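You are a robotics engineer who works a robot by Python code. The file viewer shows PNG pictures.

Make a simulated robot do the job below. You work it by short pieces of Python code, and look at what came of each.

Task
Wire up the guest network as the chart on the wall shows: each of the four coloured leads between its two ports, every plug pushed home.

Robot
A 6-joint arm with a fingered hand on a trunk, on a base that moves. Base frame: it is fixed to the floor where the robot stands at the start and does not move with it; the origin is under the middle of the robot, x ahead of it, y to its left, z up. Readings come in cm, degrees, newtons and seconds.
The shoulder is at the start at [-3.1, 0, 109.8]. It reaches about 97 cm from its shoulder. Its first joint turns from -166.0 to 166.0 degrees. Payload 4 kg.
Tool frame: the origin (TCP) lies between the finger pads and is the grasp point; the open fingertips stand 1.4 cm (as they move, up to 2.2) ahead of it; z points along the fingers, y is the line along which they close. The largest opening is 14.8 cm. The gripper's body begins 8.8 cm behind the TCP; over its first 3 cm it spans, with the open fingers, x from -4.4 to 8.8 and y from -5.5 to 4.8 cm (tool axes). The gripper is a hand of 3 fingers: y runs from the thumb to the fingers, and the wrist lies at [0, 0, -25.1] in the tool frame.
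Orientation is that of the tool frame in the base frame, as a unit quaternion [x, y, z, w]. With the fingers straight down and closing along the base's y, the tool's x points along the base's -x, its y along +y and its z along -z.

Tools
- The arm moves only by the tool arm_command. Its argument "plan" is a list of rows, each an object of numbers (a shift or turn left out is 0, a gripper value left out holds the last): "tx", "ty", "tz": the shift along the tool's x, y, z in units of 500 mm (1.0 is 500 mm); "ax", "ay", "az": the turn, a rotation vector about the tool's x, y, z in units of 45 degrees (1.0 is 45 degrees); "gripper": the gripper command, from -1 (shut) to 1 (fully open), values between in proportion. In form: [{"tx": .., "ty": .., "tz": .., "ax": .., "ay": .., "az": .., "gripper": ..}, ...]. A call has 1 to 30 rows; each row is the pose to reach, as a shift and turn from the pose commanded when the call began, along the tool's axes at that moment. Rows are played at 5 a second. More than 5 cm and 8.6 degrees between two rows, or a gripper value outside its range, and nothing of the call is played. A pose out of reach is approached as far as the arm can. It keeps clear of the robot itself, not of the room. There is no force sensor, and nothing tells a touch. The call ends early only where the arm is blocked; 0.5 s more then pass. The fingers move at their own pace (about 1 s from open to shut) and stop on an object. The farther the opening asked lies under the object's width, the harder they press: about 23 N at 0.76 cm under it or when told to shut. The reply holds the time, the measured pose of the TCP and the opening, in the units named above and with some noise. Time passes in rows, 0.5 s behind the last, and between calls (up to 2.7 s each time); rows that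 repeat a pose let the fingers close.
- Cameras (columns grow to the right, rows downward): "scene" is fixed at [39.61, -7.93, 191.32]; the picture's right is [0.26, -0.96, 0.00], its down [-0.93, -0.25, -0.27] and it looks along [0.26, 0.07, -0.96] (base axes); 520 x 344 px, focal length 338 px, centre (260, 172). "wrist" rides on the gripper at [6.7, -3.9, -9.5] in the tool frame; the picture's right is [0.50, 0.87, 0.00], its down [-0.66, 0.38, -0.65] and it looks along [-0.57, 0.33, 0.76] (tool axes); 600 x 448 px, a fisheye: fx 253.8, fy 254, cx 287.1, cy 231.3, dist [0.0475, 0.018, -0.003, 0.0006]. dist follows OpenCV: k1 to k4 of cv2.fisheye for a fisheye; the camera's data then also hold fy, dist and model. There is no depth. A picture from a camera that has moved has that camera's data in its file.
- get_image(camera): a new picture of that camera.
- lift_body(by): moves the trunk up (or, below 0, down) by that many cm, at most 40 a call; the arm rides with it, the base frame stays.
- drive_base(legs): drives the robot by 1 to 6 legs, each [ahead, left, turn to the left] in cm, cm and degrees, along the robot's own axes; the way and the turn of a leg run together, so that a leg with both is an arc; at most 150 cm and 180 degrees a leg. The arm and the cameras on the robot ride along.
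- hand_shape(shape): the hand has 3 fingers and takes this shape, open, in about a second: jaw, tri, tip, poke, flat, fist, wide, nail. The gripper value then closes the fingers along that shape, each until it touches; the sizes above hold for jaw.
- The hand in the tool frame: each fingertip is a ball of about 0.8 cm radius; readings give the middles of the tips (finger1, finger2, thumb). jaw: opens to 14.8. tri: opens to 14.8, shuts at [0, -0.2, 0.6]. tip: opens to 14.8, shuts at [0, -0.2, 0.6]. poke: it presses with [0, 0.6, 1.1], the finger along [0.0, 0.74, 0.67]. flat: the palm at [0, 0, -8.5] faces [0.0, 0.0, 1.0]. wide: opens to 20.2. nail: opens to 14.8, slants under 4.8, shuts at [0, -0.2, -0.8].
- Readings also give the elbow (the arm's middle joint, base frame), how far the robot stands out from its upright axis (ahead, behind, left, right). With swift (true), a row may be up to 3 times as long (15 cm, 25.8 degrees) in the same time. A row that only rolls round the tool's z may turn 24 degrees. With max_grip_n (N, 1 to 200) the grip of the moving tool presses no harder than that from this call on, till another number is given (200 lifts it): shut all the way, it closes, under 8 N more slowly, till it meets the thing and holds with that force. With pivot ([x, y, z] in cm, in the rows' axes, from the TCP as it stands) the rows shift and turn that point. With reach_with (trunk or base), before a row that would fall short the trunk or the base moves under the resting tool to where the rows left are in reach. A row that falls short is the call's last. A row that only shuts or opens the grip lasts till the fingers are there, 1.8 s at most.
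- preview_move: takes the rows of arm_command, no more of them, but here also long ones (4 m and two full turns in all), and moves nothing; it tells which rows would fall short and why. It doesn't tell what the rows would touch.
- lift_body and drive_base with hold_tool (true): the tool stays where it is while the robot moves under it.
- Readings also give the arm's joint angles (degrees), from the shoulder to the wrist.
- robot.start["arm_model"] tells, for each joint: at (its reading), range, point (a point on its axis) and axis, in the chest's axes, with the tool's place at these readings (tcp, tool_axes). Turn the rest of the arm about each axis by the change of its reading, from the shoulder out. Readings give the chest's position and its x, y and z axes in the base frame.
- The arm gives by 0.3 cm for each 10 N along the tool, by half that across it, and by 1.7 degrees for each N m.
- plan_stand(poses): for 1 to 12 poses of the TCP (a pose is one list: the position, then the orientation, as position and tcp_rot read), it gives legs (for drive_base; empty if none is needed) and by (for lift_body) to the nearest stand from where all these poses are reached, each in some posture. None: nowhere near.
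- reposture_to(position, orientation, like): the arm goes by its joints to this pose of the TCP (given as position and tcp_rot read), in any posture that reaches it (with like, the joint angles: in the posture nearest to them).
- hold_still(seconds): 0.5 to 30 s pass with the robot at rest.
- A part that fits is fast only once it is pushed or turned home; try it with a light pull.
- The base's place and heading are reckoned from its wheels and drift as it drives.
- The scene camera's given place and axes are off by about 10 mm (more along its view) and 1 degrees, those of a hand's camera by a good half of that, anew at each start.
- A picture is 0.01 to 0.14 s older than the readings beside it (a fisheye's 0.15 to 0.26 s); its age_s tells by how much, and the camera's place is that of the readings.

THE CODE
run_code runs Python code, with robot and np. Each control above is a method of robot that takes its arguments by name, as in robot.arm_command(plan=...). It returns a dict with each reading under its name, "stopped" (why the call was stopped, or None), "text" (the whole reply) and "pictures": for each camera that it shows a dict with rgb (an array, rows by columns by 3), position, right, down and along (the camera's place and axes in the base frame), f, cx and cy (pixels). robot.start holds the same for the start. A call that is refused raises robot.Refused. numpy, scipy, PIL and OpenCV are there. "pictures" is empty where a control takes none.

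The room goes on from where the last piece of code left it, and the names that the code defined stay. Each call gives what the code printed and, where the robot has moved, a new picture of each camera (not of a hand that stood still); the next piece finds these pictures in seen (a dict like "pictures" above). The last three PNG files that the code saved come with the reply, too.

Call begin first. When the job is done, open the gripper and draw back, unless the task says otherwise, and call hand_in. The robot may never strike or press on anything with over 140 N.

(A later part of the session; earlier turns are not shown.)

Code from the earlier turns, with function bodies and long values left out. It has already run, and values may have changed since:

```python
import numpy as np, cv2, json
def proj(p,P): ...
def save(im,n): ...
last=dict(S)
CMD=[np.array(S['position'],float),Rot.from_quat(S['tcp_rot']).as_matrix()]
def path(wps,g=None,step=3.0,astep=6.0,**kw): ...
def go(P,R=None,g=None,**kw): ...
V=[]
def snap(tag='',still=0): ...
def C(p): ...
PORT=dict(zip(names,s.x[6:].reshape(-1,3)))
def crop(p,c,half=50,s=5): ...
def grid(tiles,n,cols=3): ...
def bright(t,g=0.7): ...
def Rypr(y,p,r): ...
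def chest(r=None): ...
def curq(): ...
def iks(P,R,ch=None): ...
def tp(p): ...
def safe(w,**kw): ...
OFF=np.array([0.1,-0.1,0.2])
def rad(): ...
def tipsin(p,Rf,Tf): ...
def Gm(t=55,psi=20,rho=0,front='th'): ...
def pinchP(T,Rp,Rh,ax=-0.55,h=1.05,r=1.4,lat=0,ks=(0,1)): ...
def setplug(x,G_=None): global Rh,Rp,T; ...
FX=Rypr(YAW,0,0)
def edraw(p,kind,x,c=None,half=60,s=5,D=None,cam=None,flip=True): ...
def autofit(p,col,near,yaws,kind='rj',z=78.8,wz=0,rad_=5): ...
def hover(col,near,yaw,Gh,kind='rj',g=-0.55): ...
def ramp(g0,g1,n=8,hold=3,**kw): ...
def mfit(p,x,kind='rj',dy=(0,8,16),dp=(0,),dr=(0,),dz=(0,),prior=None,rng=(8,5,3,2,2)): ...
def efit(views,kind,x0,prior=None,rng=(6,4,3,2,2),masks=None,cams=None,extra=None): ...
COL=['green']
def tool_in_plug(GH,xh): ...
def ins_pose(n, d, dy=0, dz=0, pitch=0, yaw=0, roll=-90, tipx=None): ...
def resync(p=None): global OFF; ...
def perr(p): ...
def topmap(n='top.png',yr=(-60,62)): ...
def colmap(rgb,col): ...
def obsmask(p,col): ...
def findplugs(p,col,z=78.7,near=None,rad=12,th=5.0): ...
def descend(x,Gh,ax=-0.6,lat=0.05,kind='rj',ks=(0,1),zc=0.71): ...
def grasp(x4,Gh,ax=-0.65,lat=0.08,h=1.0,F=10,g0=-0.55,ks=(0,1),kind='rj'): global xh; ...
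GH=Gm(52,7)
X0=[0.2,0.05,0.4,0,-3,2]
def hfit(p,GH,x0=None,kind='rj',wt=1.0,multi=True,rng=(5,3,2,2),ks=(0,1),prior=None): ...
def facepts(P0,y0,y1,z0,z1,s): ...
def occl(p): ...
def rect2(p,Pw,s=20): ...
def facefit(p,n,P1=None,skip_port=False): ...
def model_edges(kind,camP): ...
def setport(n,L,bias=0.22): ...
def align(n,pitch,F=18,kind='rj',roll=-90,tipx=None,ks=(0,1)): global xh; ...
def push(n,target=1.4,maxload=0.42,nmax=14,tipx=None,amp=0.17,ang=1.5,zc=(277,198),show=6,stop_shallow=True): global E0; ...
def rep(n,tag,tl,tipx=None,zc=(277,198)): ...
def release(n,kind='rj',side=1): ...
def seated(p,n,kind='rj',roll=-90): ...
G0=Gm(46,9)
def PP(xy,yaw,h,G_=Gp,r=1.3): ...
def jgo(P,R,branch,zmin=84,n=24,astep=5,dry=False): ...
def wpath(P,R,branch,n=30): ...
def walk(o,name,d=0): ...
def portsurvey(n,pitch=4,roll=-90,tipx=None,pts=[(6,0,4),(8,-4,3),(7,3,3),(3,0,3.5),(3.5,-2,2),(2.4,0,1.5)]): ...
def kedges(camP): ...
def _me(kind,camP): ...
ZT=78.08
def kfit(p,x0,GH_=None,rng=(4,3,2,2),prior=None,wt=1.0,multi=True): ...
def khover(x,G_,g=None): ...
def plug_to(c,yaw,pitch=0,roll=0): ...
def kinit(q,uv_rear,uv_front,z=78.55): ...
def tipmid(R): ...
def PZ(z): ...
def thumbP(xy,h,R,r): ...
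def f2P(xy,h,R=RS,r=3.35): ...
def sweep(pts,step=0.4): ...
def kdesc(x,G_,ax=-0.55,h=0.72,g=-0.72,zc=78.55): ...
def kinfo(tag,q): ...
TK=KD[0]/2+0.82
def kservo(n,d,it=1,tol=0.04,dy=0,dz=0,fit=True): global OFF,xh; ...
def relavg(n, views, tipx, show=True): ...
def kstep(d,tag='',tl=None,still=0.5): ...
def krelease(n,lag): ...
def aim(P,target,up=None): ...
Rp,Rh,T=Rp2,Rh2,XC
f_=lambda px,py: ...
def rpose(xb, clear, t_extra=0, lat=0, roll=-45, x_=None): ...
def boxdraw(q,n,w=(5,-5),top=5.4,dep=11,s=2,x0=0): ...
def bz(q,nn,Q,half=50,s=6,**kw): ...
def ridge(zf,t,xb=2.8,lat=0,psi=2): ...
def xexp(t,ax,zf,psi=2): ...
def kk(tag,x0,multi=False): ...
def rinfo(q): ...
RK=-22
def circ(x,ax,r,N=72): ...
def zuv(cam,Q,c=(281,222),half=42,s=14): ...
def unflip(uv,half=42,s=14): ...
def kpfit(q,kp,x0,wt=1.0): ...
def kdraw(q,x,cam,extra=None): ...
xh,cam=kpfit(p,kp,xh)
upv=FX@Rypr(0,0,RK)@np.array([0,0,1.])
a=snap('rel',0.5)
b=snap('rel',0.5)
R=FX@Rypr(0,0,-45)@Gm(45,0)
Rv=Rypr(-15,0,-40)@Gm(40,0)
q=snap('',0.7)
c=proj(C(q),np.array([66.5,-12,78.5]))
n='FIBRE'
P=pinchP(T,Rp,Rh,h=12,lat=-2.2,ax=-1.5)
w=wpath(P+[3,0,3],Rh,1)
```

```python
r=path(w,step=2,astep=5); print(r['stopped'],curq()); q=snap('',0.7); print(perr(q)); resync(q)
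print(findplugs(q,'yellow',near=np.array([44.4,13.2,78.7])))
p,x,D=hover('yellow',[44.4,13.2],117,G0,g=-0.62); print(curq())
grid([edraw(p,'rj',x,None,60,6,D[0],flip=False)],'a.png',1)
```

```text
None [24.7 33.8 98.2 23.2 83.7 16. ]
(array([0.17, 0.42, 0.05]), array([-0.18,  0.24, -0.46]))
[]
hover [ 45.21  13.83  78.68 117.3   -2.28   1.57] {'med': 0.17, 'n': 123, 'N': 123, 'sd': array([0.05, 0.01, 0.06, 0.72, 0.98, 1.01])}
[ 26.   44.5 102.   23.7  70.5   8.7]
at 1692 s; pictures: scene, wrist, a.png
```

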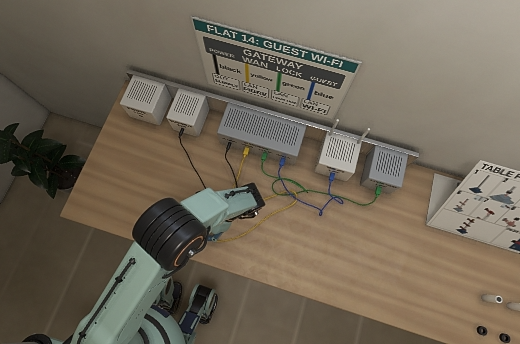

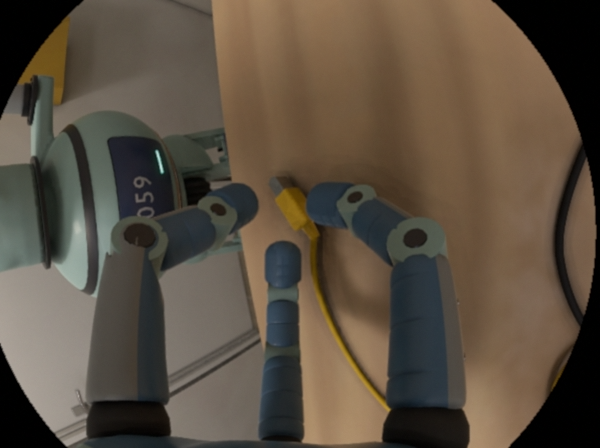

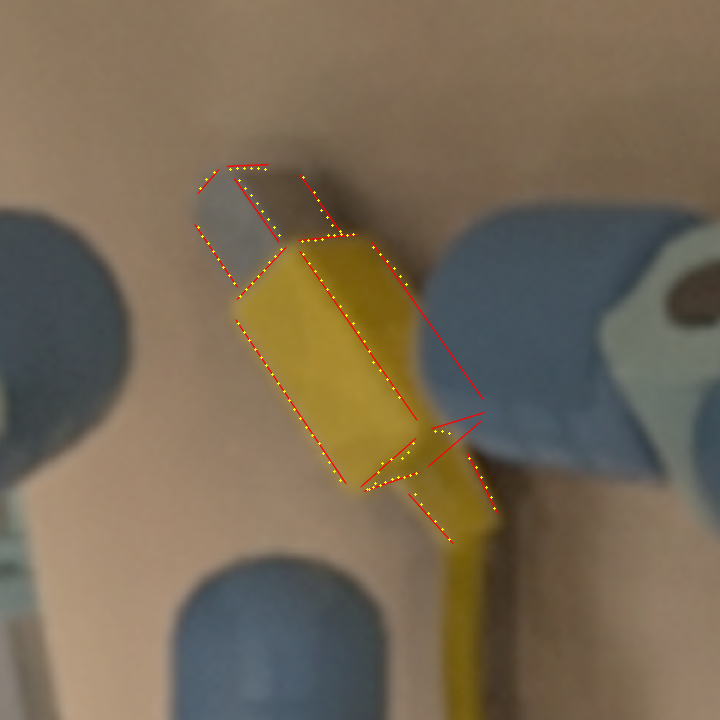

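```python
a,x4,D4=descend(x,G0); print(perr(a),OFF)
grid([edraw(a,'rj',x4,None,60,6,D4[0],flip=False)],'a.png',1)
```

```text
down [ 45.2   13.97  79.16 117.9    0.11   2.59] 114 0.25 offset [ 0.13 -0.05  1.08]
[[-0.65 -1.8   0.4 ]
 [-1.16  1.88  0.29]
 [ 1.33  0.46  2.72]]
(array([-0.01,  0.03,  0.03]), array([-0.06, -0.35,  0.26])) [ 0.03 -0.01  0.03]
at 1695 s; pictures: scene, wrist, a.png
```

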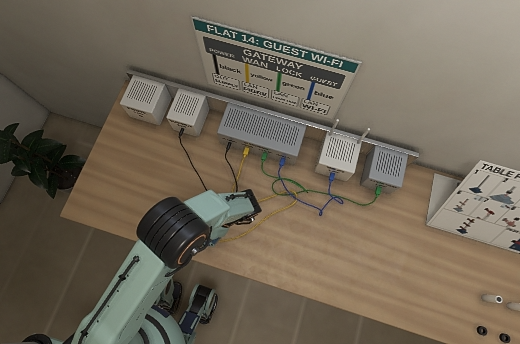

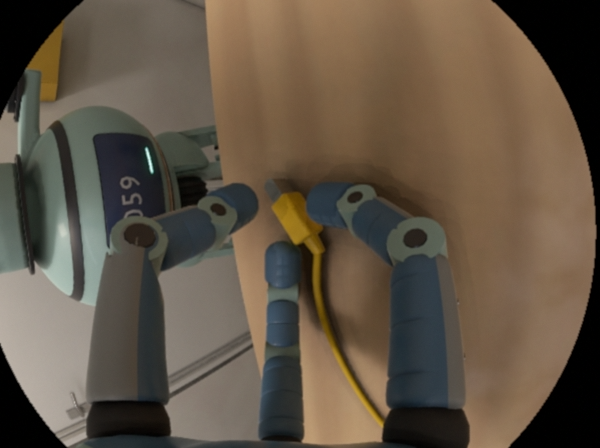

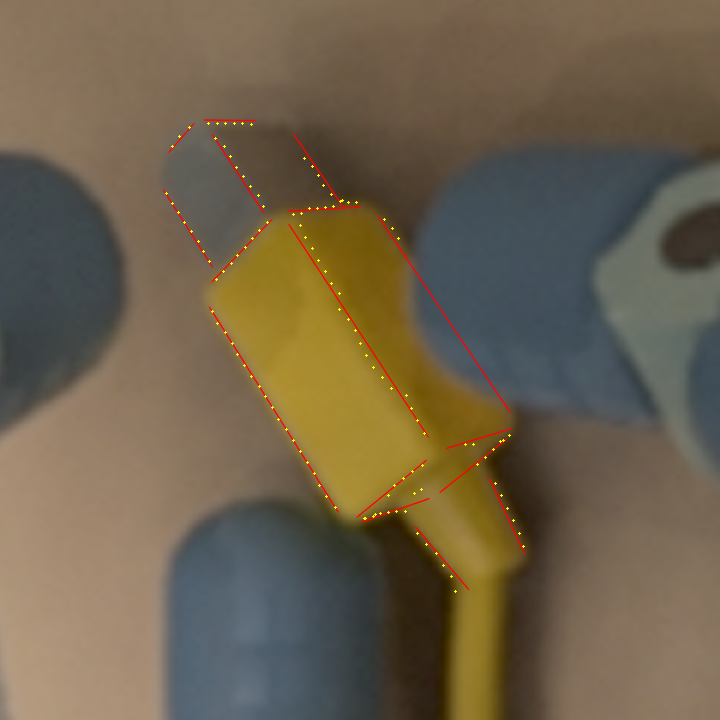

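```python
for v,nm in((p,'hover'),(a,'down')):
    d=x4[:3]-C(v)['position']; d/=np.linalg.norm(d)
    for s in(0,0.3,0.6):
        x0_=np.r_[(x4[:3] if nm=='down' else x[:3]-0.3*d)+s*d,117.5,0,0]
        xx,e,D=efit([v],'rj',x0_,prior=[0,0,0,0.01,0.3,0.3],rng=(4,3,2,2)); print(nm,xx,e['n'],e['N'],e['med'])
xx,e,D=efit([a],'rj',np.r_[x4[:3]+0.3*d,117.5,0,0],prior=[0,0,0,0.01,0.3,0.3],rng=(4,3,2,2))
grid([edraw(a,'rj',xx,None,60,6,D[0],flip=False)],'a.png',1)
```

```text
hover [ 45.24  13.82  78.71 117.77  -1.6    1.36] 122 123 0.18
hover [ 45.24  13.83  78.72 117.87  -1.48   1.3 ] 123 124 0.2
hover [ 45.24  13.82  78.72 117.79  -1.55   1.32] 122 123 0.19
down [ 45.23  13.97  79.19 118.29   0.67   1.91] 116 123 0.26
down [ 45.22  13.97  79.17 118.22   0.58   1.95] 115 123 0.26
down [ 45.21  13.97  79.17 118.18   0.48   2.1 ] 117 123 0.27
at 1695 s; pictures: a.png
```

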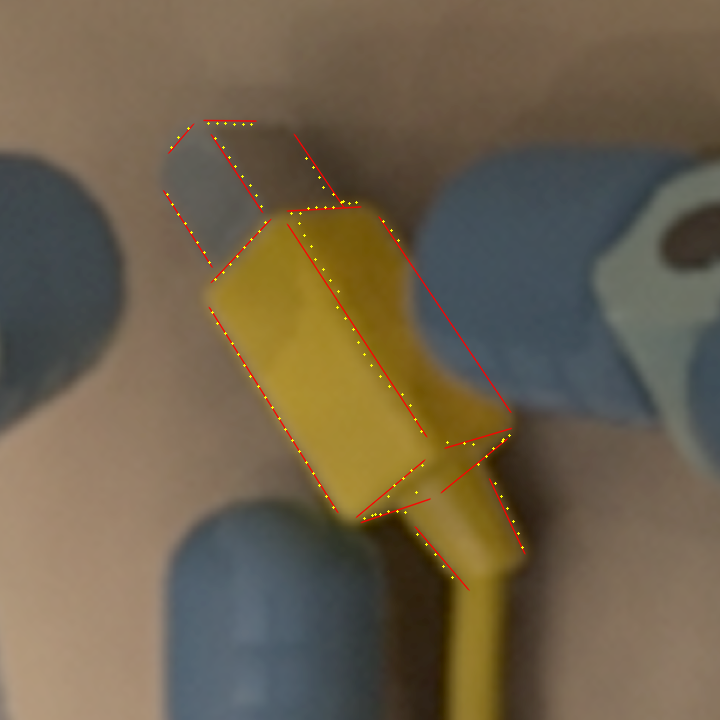

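```python
grasp(x4,G0,ax=-0.5,h=x4[2]-ZT+0.13,g0=-0.62); print(V[-1]['tips'].round(2).tolist(),perr(V[-2])[0],perr(V[-1])[0])
```

```text
1.85 [  0.37  -0.02   0.35   1.03 -13.69   5.74] {'med': 0.21, 'n': 69, 'N': 76, 'mis': 246, 'tips': [[-0.58, -1.16, 0.84], [-0.7, 1.13, 0.73], [0.19, 0.29, 1.51]], 'psi,rho,t': [5.8, -4.3, 37.8]}
1.85 [  0.36   0.01   0.34   1.18 -12.57   5.8 ] {'med': 0.32, 'n': 68, 'N': 78, 'mis': 193, 'tips': [[-0.59, -1.18, 0.83], [-0.7, 1.11, 0.72], [0.18, 0.26, 1.52]], 'psi,rho,t': [5.7, -4.5, 38.9]}
[[1.28, 0.27, 0.28], [-1.01, 0.14, 0.3], [-0.02, -0.93, 0.23]] [ 0.02 -0.   -1.24] [ 0.11 -0.05 -0.04]
at 1706 s; pictures: scene, wrist, a.png
```

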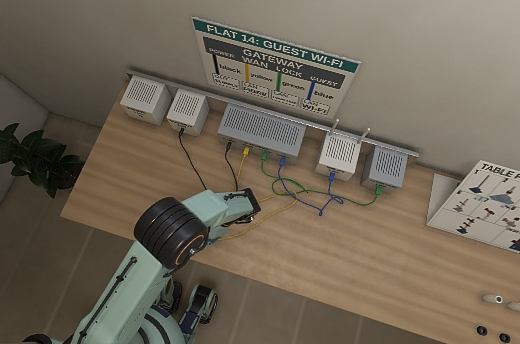

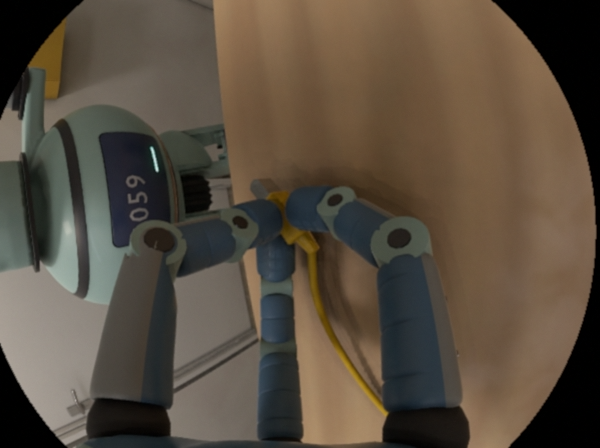

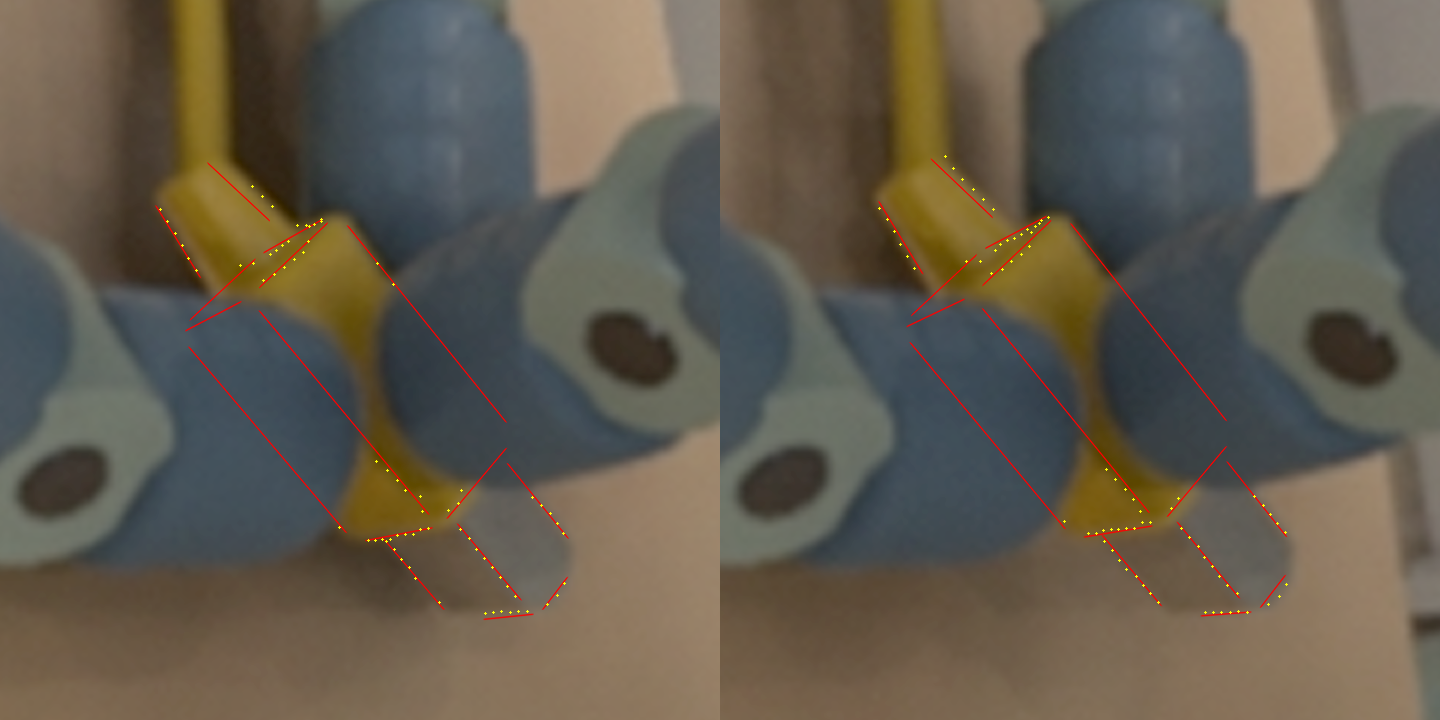

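```python
go(CMD[0]+[0,0,-1.15],step=0.3); ramp(-1,-0.62,6,hold=2,max_grip_n=200)
go(CMD[0]+[0,0,0.3],step=0.3)
a=snap('',0.6)
x5,e,D=mfit(a,x4,'rj',dy=(0,-5,5),prior=[0,0,1,0.01,0.1,0.1],rng=(6,4,3,2)); print(x5,e['n'],e['N'],e['med']); print(tipsin(a,Rypr(x5[3],0,0),x5[:3]).round(2),perr(a)[0],OFF,CMD[0])
grid([edraw(a,'rj',x5,None,60,6,D[0],flip=False)],'a.png',1)
```

```text
[ 45.86  14.15  80.01 128.28  10.19  21.89] 64 83 0.43
[[-0.56 -1.16 -0.78]
 [-0.46  2.59 -0.77]
 [ 1.82  0.59  1.62]] [ 0.08  0.02 -0.11] [ 0.03 -0.01  0.03] [45.3  13.54 80.53]
at 1710 s; pictures: scene, wrist, a.png
```

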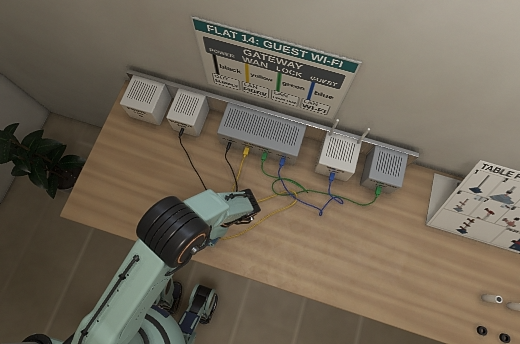

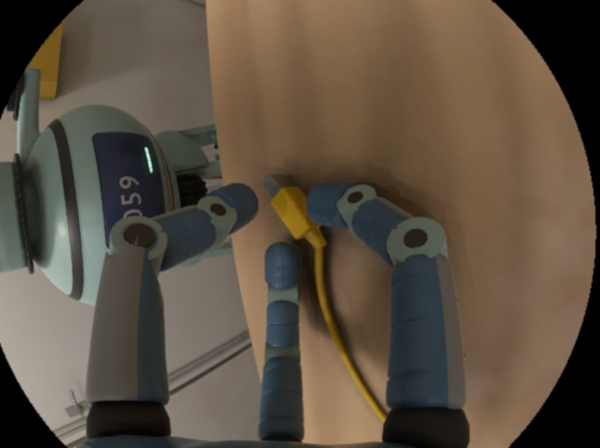

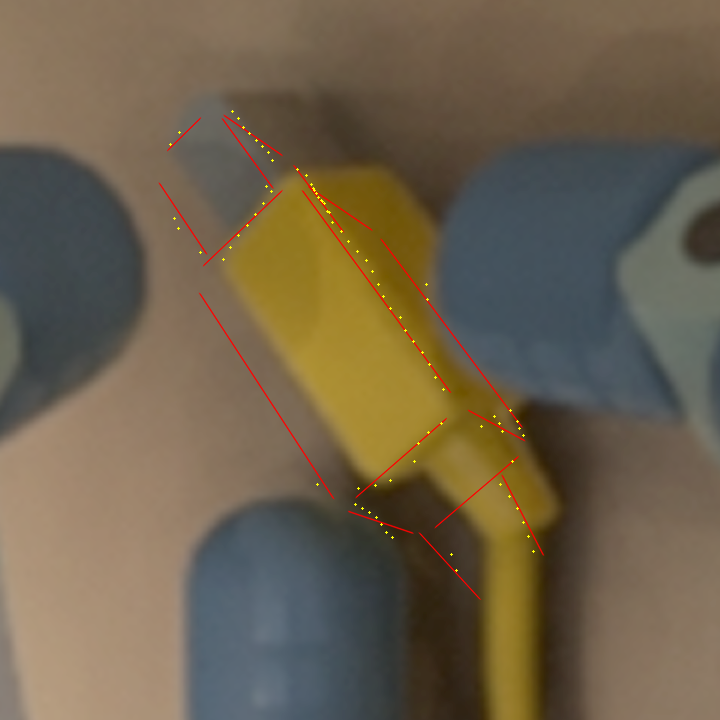

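```python
x5,e,D=autofit(a,'yellow',T,[118,123],z=78.9,wz=0.5); print(x5,e['n'],e['N'],e['med']); print(tipsin(a,Rypr(x5[3],0,0),x5[:3]).round(2))
grid([edraw(a,'rj',x5,None,60,6,D[0],flip=False)],'a.png',1)
```

```text
[ 45.42  14.4   79.06 122.2    1.4    2.41] 111 118 0.25
[[-0.89 -1.45  0.17]
 [-1.19  2.29  0.17]
 [ 1.3   0.54  2.57]]
at 1710 s; pictures: a.png
```

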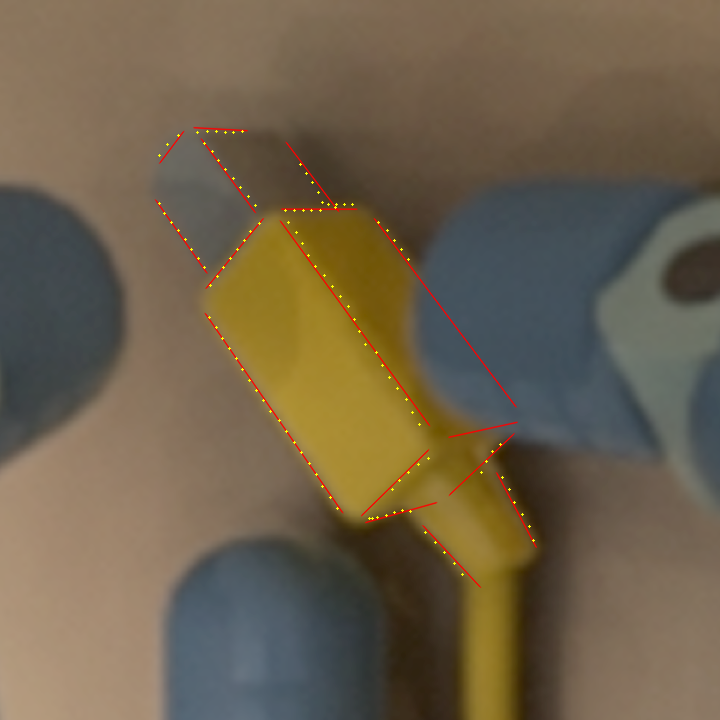

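```python
d=x5[:3]-C(a)['position']; d/=np.linalg.norm(d); x6=x5.copy(); x6[:3]+=d*(78.84-x5[2])/d[2]; x6[4:]=0; print(x6)
go(CMD[0]+[0,0,0.5],step=0.3)
grasp(x6,G0,ax=-0.55,h=0.86,g0=-0.62); print(V[-1]['tips'].round(2).tolist(),(tp(V[-2])[0]-V[-2]['cP']).round(2),perr(V[-1])[0])
```

```text
[ 45.24  14.4   78.84 122.2    0.     0.  ]
1.68 [ 0.19 -0.01  0.62  1.08 -5.64 -0.23] {'med': 0.37, 'n': 56, 'N': 65, 'mis': 176, 'tips': [[-0.52, -1.14, 0.11], [-0.85, 1.17, 0.12], [0.19, 0.04, 1.3]], 'psi,rho,t': [5.9, 0.8, 46.4]}
1.68 [ 0.15 -0.01  0.58  2.7  -4.31  0.26] {'med': 0.22, 'n': 62, 'N': 69, 'mis': 207, 'tips': [[-0.61, -1.14, 0.17], [-0.82, 1.15, 0.01], [0.28, 0.06, 1.3]], 'psi,rho,t': [4.3, 0.1, 47.7]}
[[1.18, 0.47, 0.36], [-1.12, 0.61, 0.44], [0.05, -1.02, 0.32]] [ 0.1  -0.02  0.1 ] [ 0.08 -0.05 -0.17]
at 1716 s; pictures: scene, wrist, a.png
```

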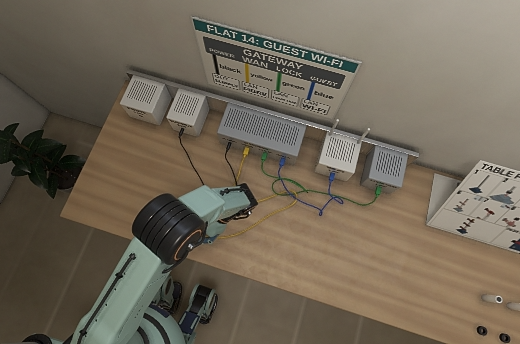

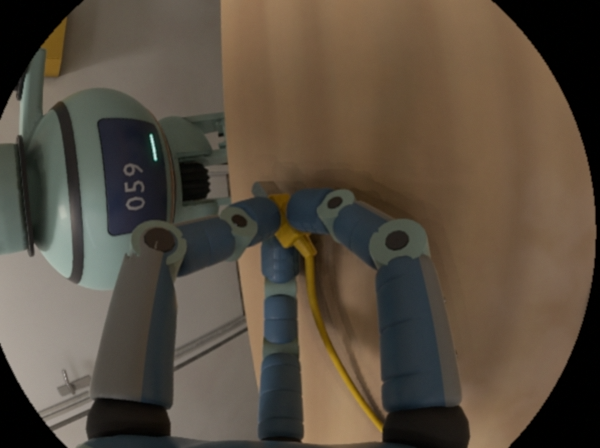

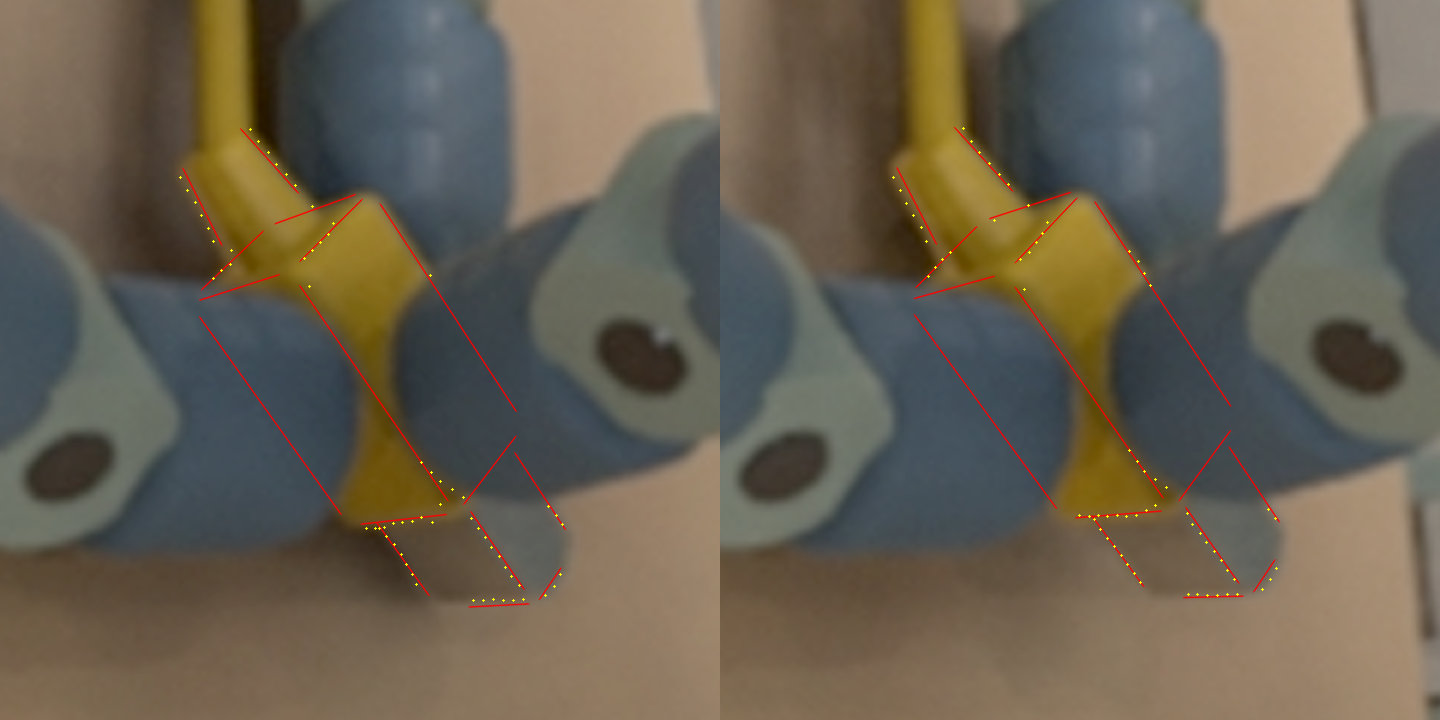

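```python
print(X0); xh_now=xh.copy()
for i in range(300,392,5):
    v=V[i]
    if 1.0<v['tips'][0,0]<1.35:
        for col in('yellow',):
            xx,e,D,cam=hfit(v,GH,X0,multi=False); print(i,v['cP'].round(1),v['tips'].round(2).tolist(),xx.round(2),e['n'],e['tips'][2],e['psi,rho,t'])
```

```text
[0.2, 0.05, 0.4, 0, -3, 2]
300 [ 67.6 -23.   86.1] [[1.23, 0.7, 0.66], [-1.18, 0.66, 0.59], [0.05, -1.42, 0.63]] [ 1.03  1.04 -1.02 35.03 35.28  0.44] 42 [-2.33, -0.62, 2.08] [-23.4, 15.3, 84.2]
310 [ 67.4 -24.1  87.4] [[1.17, 0.22, 0.45], [-1.23, 0.24, 0.39], [-0.07, -0.62, 0.21]] [ 0.32  0.08  0.32  4.82  0.7  -1.54] 55 [-0.35, 0.05, 1.33] [2.2, 1.5, 52.8]
315 [ 69.7 -26.3  85.2] [[1.17, 0.22, 0.45], [-1.23, 0.24, 0.39], [-0.07, -0.62, 0.21]] [0.22 0.08 0.28 3.45 0.46 0.12] 54 [-0.25, 0.08, 1.37] [3.5, -0.1, 52.5]
320 [ 72.  -24.2  83.2] [[1.13, 0.18, 0.47], [-1.23, 0.29, 0.43], [0.08, -0.44, 0.18]] [ 0.37  0.14  0.14  5.41  2.4  -0.46] 57 [-0.58, -0.13, 1.36] [1.6, 0.4, 54.4]
325 [ 73.2 -24.1  83.4] [[1.13, 0.18, 0.47], [-1.23, 0.29, 0.43], [0.08, -0.44, 0.18]] [ 0.34  0.08  0.2   0.26 -3.76  0.09] 52 [-0.38, -0.11, 1.36] [6.7, 0.4, 48.3]
330 [ 74.2 -24.3  83.4] [[1.13, 0.18, 0.47], [-1.22, 0.15, 0.51], [0.02, -0.28, 0.09]] [ 0.25  0.04  0.27 -2.76 -7.36 -0.08] 51 [-0.4, -0.06, 1.25] [9.7, 1.3, 44.8]
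350 [47.6 14.5 81.4] [[1.19, 0.31, 0.35], [-1.22, 0.34, 0.26], [0.03, -0.93, 0.06]] [  0.24   0.05   0.37   1.75 -10.03   1.33] 64 [0.11, 0.04, 1.62] [5.2, -0.4, 41.9]
355 [68.  10.1 85.2] [[1.18, 0.22, 0.28], [-1.11, 0.31, 0.29], [0.02, -0.6, -0.09]] [ 0.26  0.06  0.35  4.77 -3.27  1.65] 58 [-0.44, 0.04, 1.49] [2.2, -1.5, 48.7]
360 [72.7  5.8 83.2] [[1.18, 0.22, 0.28], [-1.11, 0.31, 0.29], [0.01, -0.8, 0.18]] [ 0.26  0.06  0.4   5.89 -3.71  0.61] 53 [-0.09, 0.05, 1.41] [1.1, -0.5, 48.3]
365 [74.7  5.6 83.2] [[1.1, 0.32, 0.25], [-1.1, 0.43, 0.26], [0.01, -0.8, 0.18]] [ 0.23  0.06  0.48  4.21 -3.74  0.78] 52 [-0.06, 0.03, 1.33] [2.8, -0.6, 48.2]
370 [75.7  5.6 83.2] [[1.09, 0.36, 0.31], [-1.2, 0.32, 0.3], [0.01, -0.8, 0.18]] [ 0.14  0.11  0.43  3.54 -2.45  1.91] 45 [-0.0, 0.01, 1.38] [3.5, -1.8, 49.4]
375 [76.7  5.2 83.2] [[1.13, 0.37, 0.2], [-1.13, 0.56, 0.3], [-0.07, -0.61, 0.08]] [0.1  0.05 0.46 3.73 2.31 1.55] 32 [-0.28, 0.12, 1.25] [3.3, -1.7, 54.2]
at 1716 s; pictures: none, as the robot has not moved
```

```python
xh=xh_now.copy(); PORT['FIBRE']=np.array([80.28,44.35,82.95])
ramp(-1,-1,1,hold=2,max_grip_n=12)
safe([(CMD[0]+[1,-1,4],CMD[1]),(np.array([50,12,90.]),CMD[1])],step=1.5)
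o,Gt=tool_in_plug(GH,xh); R=Rypr(-5,0,-45)@Gt; P=np.array([62,17,91.])
print([np.round(a[0]) for a in iks(P,R)],curq())
w=wpath(P,R,0); print([ (np.round(p_,0).tolist(),R_[:,2].round(2).tolist()) for p_,R_ in w[::4]])
r=path(w,step=2,astep=5); q=snap('',0.7); print(r['stopped'],curq(),perr(q)); resync(q)
xx,e,D,cam=hfit(q,GH,xh); print(xx,e,last['grip_width'])
```

```text
[array([-15.,  28., 137.,  54., -57., 117.]), array([ -15.,   28.,  137., -126.,   57.,  -63.])] [24.3 39.4 95.2 19.7 81.9 11.4]
range [-15.  12.  98.  21. -57.  15.] [ 24.  37. 139.  54.  77. 117.]
[([50.0, 12.0, 90.0], [-0.41, 0.52, -0.74]), ([52.0, 13.0, 90.0], [-0.18, 0.42, -0.89]), ([54.0, 14.0, 90.0], [0.04, 0.28, -0.96]), ([55.0, 14.0, 90.0], [0.22, 0.12, -0.97]), ([57.0, 15.0, 91.0], [0.37, -0.04, -0.93]), ([58.0, 16.0, 91.0], [0.5, -0.2, -0.84]), ([60.0, 16.0, 91.0], [0.6, -0.34, -0.73]), ([62.0, 17.0, 91.0], [0.68, -0.47, -0.56])]
None [-14.9  27.7 137.7  52.9 -56.9 117.5] (array([-0.19, -0.13,  0.04]), array([-0.01,  0.02,  0.39]))
[ 0.21  0.1   0.45  5.11 -4.1  -0.22] {'med': 0.29, 'n': 55, 'N': 58, 'mis': 144, 'tips': [[-0.67, -1.13, 0.37], [-0.8, 1.15, 0.27], [0.07, -0.03, 1.37]], 'psi,rho,t': [1.9, 0.4, 47.9]} 1.74
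at 1729 s; pictures: scene, wrist
```

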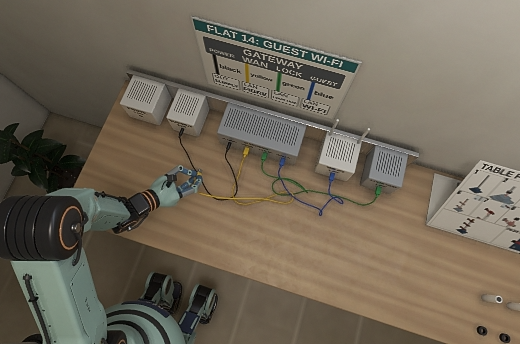

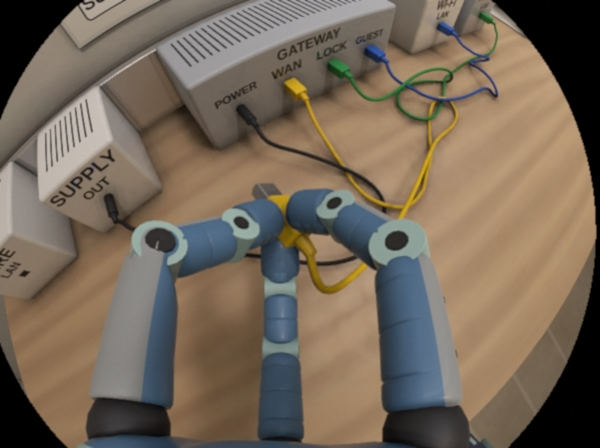

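```python
xh=xx.copy(); o,Gt=tool_in_plug(GH,xh)
safe([(np.array([62,28,88.]),Rypr(-5,1,-55)@Gt)],step=1.0,astep=4); q1=snap('',0.6); print(last['grip_width'],q1['tips'].round(2).tolist()); topmap('t1.png')
safe([(np.array([64,36,87.]),Rypr(-5,2,-65)@Gt)],step=0.8,astep=4); q=snap('',0.6); print(last['grip_width'],q['tips'].round(2).tolist()); topmap('t2.png')
xx,e,D,cam=hfit(q,GH,xh); print(xx,e,curq())
```

```text
1.7 [[1.13, 0.5, 0.4], [-1.19, 0.5, 0.38], [0.03, -0.95, 0.31]]
1.78 [[1.04, 0.42, 0.45], [-1.19, 0.5, 0.38], [0.03, -0.82, 0.01]]
[ 0.34  0.19  0.4   7.65 -2.3  -1.28] {'med': 0.19, 'n': 55, 'N': 63, 'mis': 167, 'tips': [[-0.82, -1.12, 0.29], [-0.89, 1.11, 0.33], [-0.34, -0.14, 1.55]], 'psi,rho,t': [-0.7, 1.3, 49.7]} [-41.5  50.  107.5  88.5 -75.4  90.4]
at 1736 s; pictures: scene, wrist, t1.png, t2.png
```

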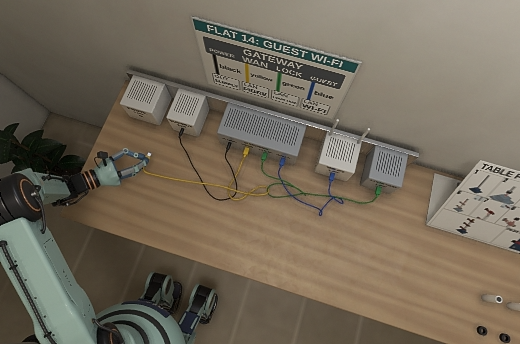

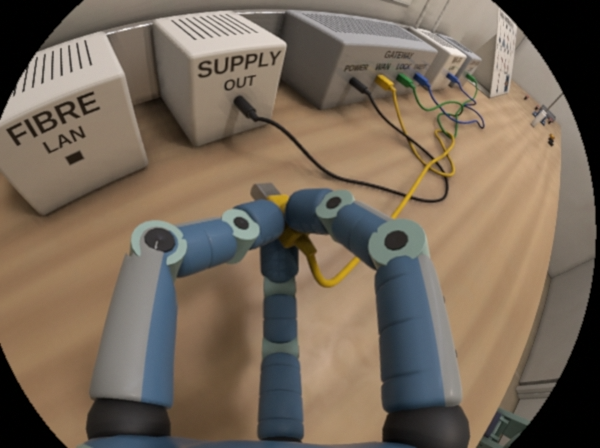

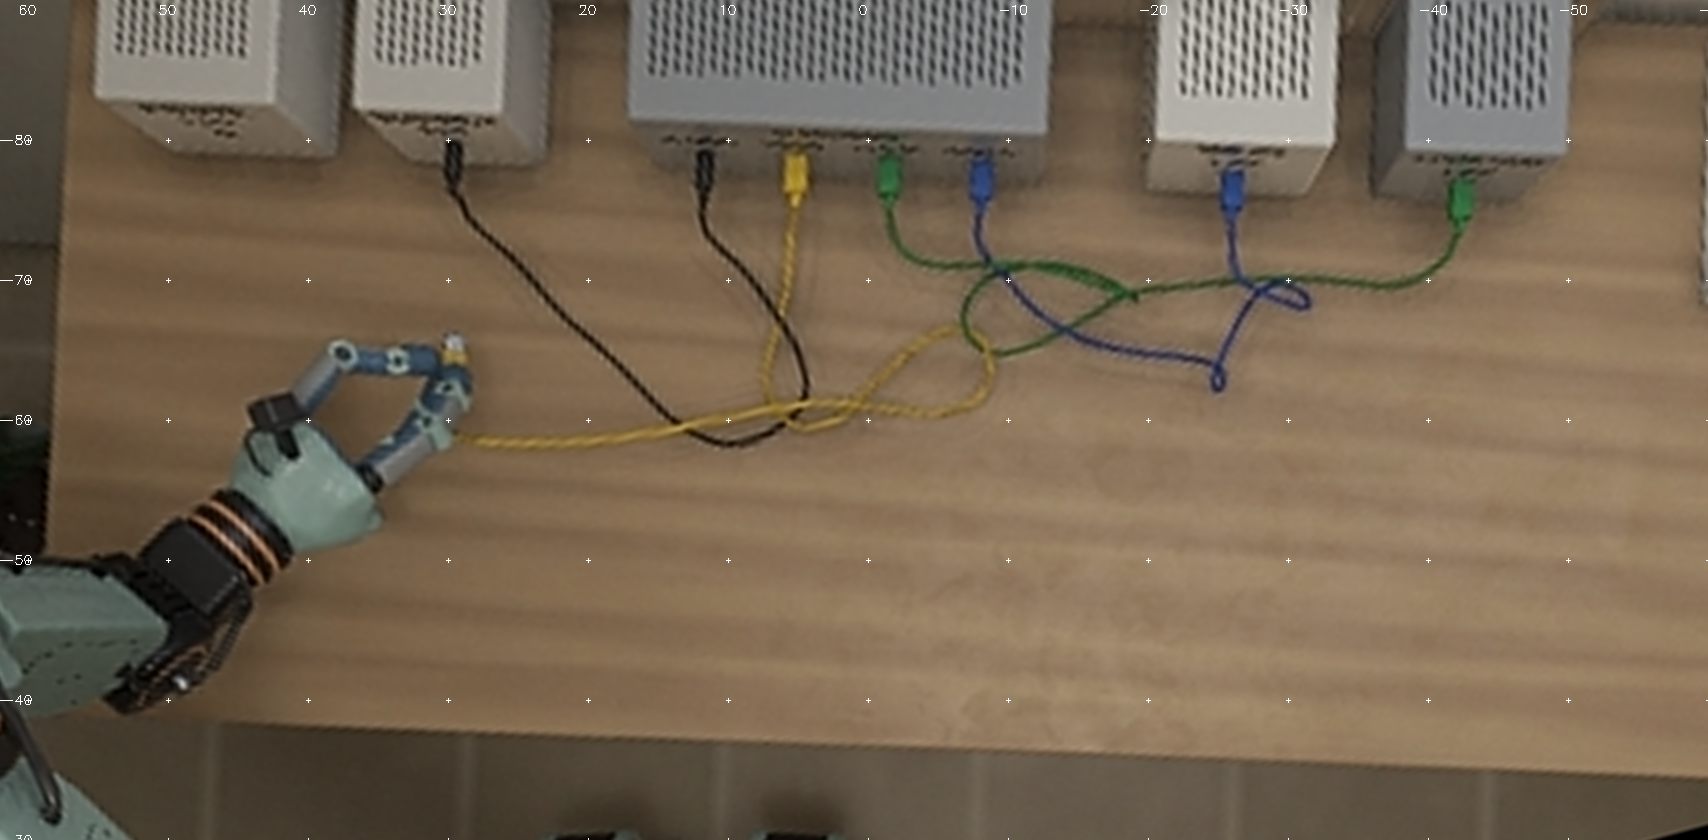

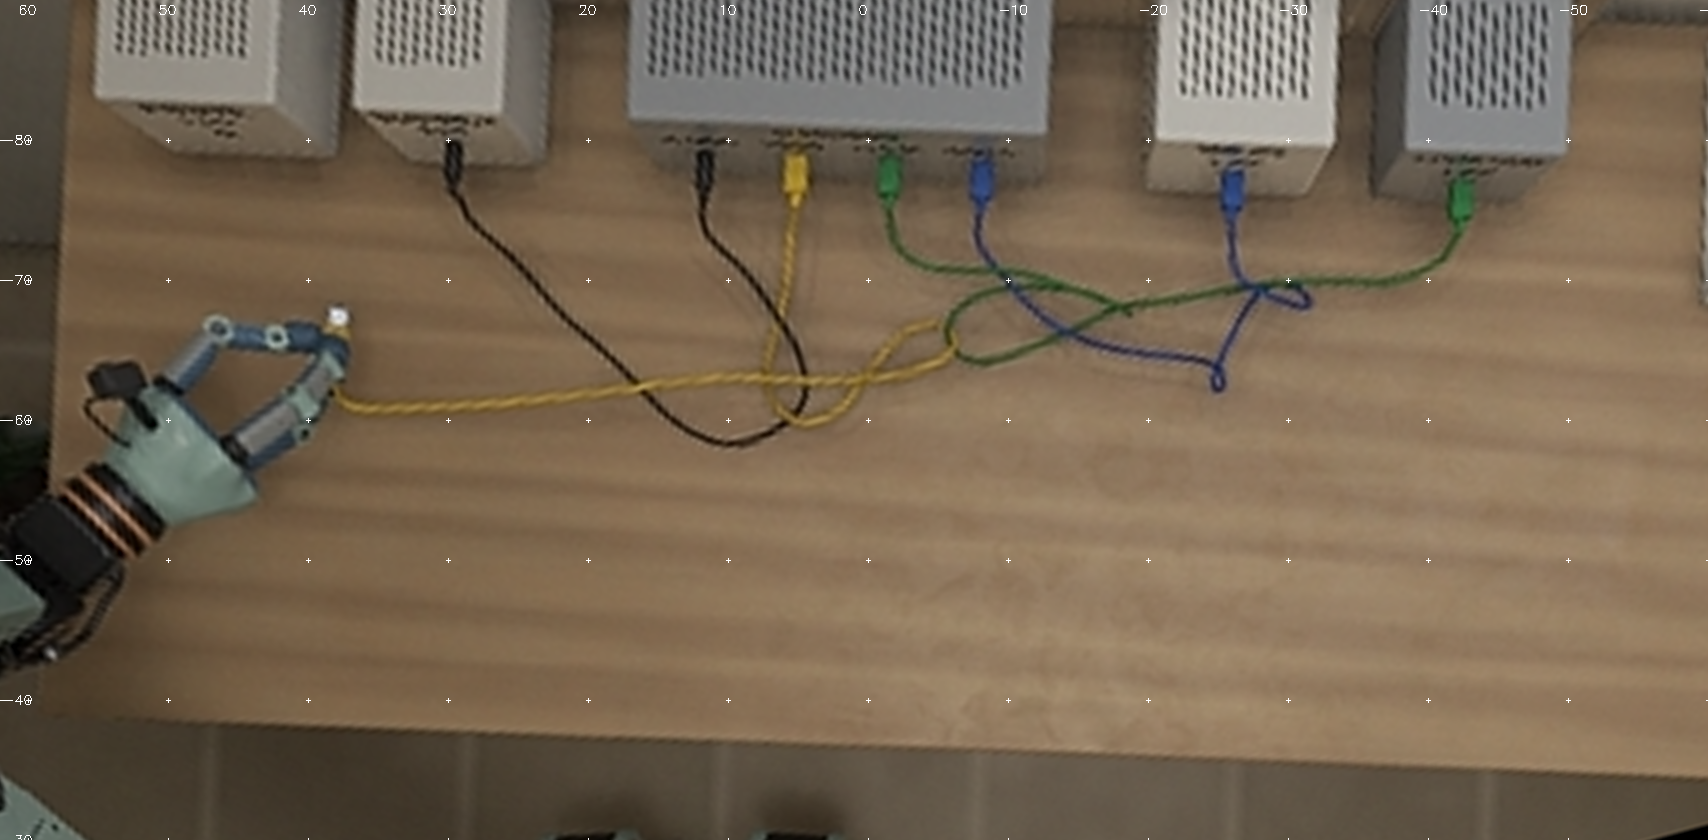

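```python
ramp(-1,-1,1,hold=2,max_grip_n=16)
safe([(np.array([68,42,86.5]),Rypr(-4,3,-75)@Gt)],step=0.5,astep=3); q1=snap('',0.6); print(last['grip_width'],q1['tips'].round(2).tolist()); topmap('t1.png')
xx,e,D,cam=hfit(q1,GH,xh); print(xx,e,curq())
grid([edraw(q1,'rj',xx,(285,220),60,6,D[0],cam,flip=False)],'a.png',1)
```

```text
1.68 [[1.04, 0.42, 0.45], [-1.19, 0.5, 0.38], [0.02, -0.63, 0.05]]
[ 0.28  0.17  0.35  7.4  -1.88 -0.89] {'med': 0.18, 'n': 61, 'N': 65, 'mis': 160, 'tips': [[-0.75, -1.11, 0.34], [-0.84, 1.13, 0.36], [-0.37, -0.1, 1.42]], 'psi,rho,t': [-0.4, 0.9, 50.1]} [-44.   59.5  88.5  91.7 -82.6  72.6]
at 1741 s; pictures: scene, wrist, t1.png, a.png
```

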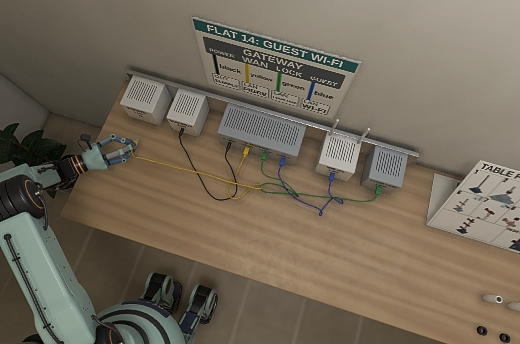

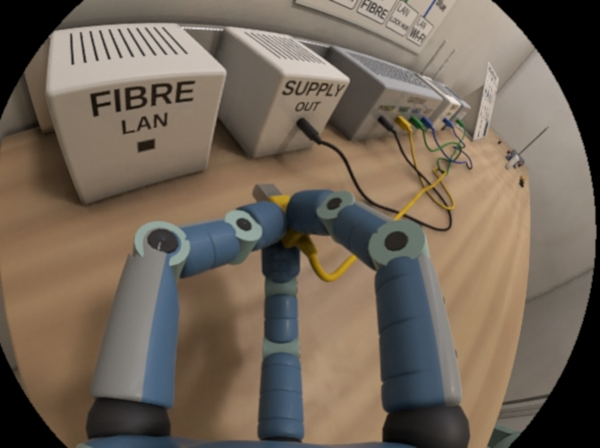

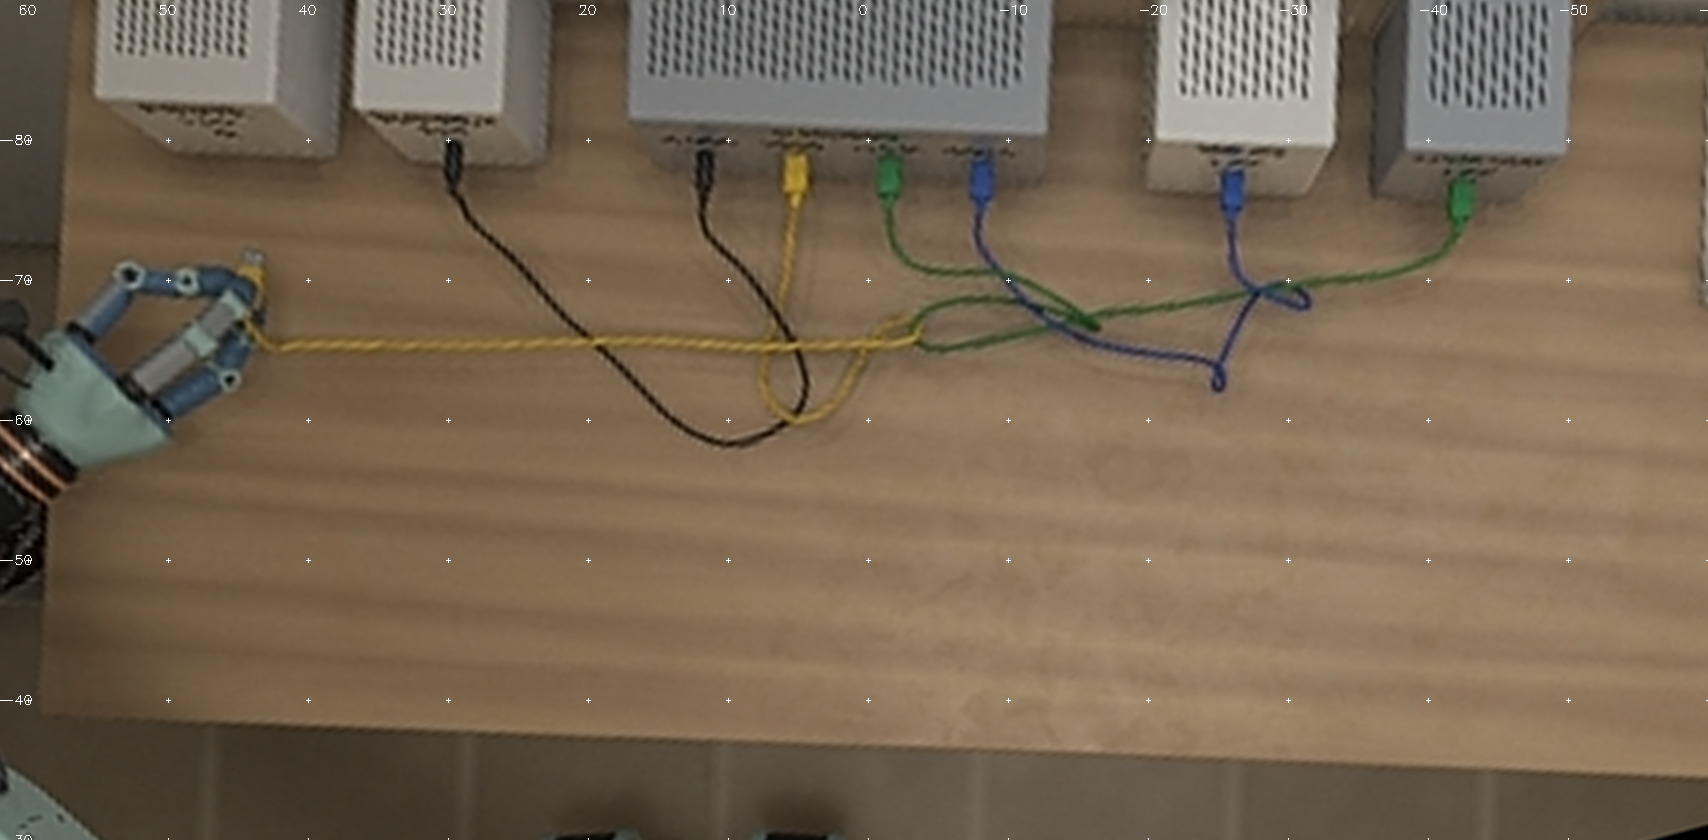

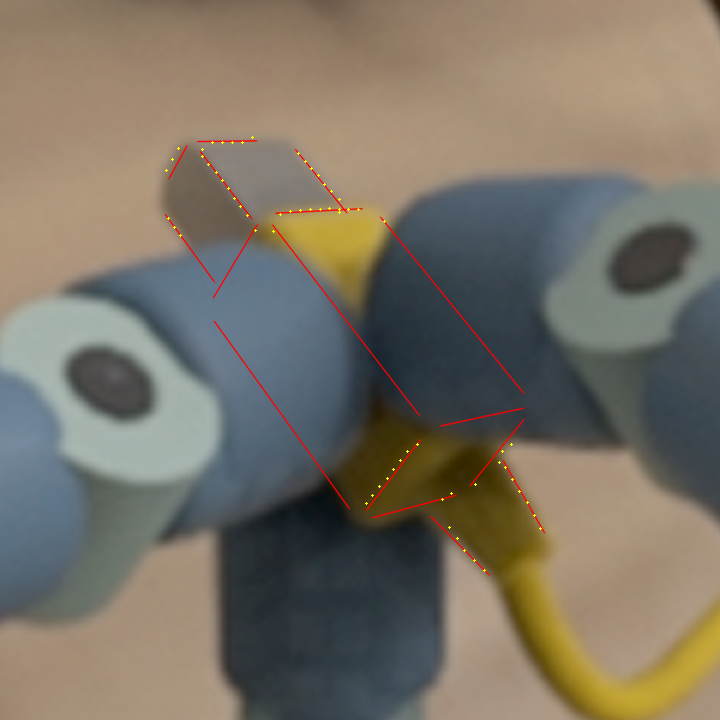

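```python
xh=xx.copy(); PIT=5
P,R=ins_pose(n,0,0,0,PIT); print([np.round(a[0]) for a in iks(P,R)],'wrist',(P+R@[0,0,-25.1]).round(1))
P,R=ins_pose(n,7,0,4,PIT); safe([(P-OFF,R)],step=0.6,astep=3)
L=[]
for d,dy,dz in [(6,0,4),(7,3.5,3),(8,-3,3),(3,1.5,3.5),(3.5,-2,2),(2.4,0,1.5)]:
    P,R=ins_pose(n,d,dy,dz,PIT); safe([(P-OFF,R)],step=0.7); L.append(snap('',0.5))
xs=np.array([hfit(q,GH,xh)[0] for q in L]); print(xs); xh=np.median(xs,0)
print(PORT[n]); setport(n,L); print(curq(),last['grip_width'],L[-1]['tips'].round(2).tolist()); topmap('t1.png')
```

```text
[array([-41.,  77.,  59.,  83., -87.,  50.]), array([ -41.,   77.,   59.,  -97.,   87., -130.])] wrist [58.6 62.4 85.1]
[[ 0.22  0.13  0.5   5.49 -3.66 -0.62]
 [ 0.24  0.13  0.37  7.3  -7.8  -2.05]
 [ 0.28  0.17  0.32  8.45 -4.3  -1.28]
 [ 0.33  0.2   0.36  6.92 -5.58  0.08]
 [ 0.29  0.14  0.38  7.17 -4.35 -1.29]
 [ 0.3   0.15  0.38  7.74 -5.02  0.18]]
[80.28 44.35 82.95]
FIBRE mean [80.4  44.33 82.94] sd [0.05 0.07 0.07]
[-42.2  73.4  65.6  83.8 -88.3  53.2] 1.77 [[1.08, 0.44, 0.43], [-1.17, 0.55, 0.44], [0.0, -0.71, 0.01]]
at 1756 s; pictures: scene, wrist, t1.png
```

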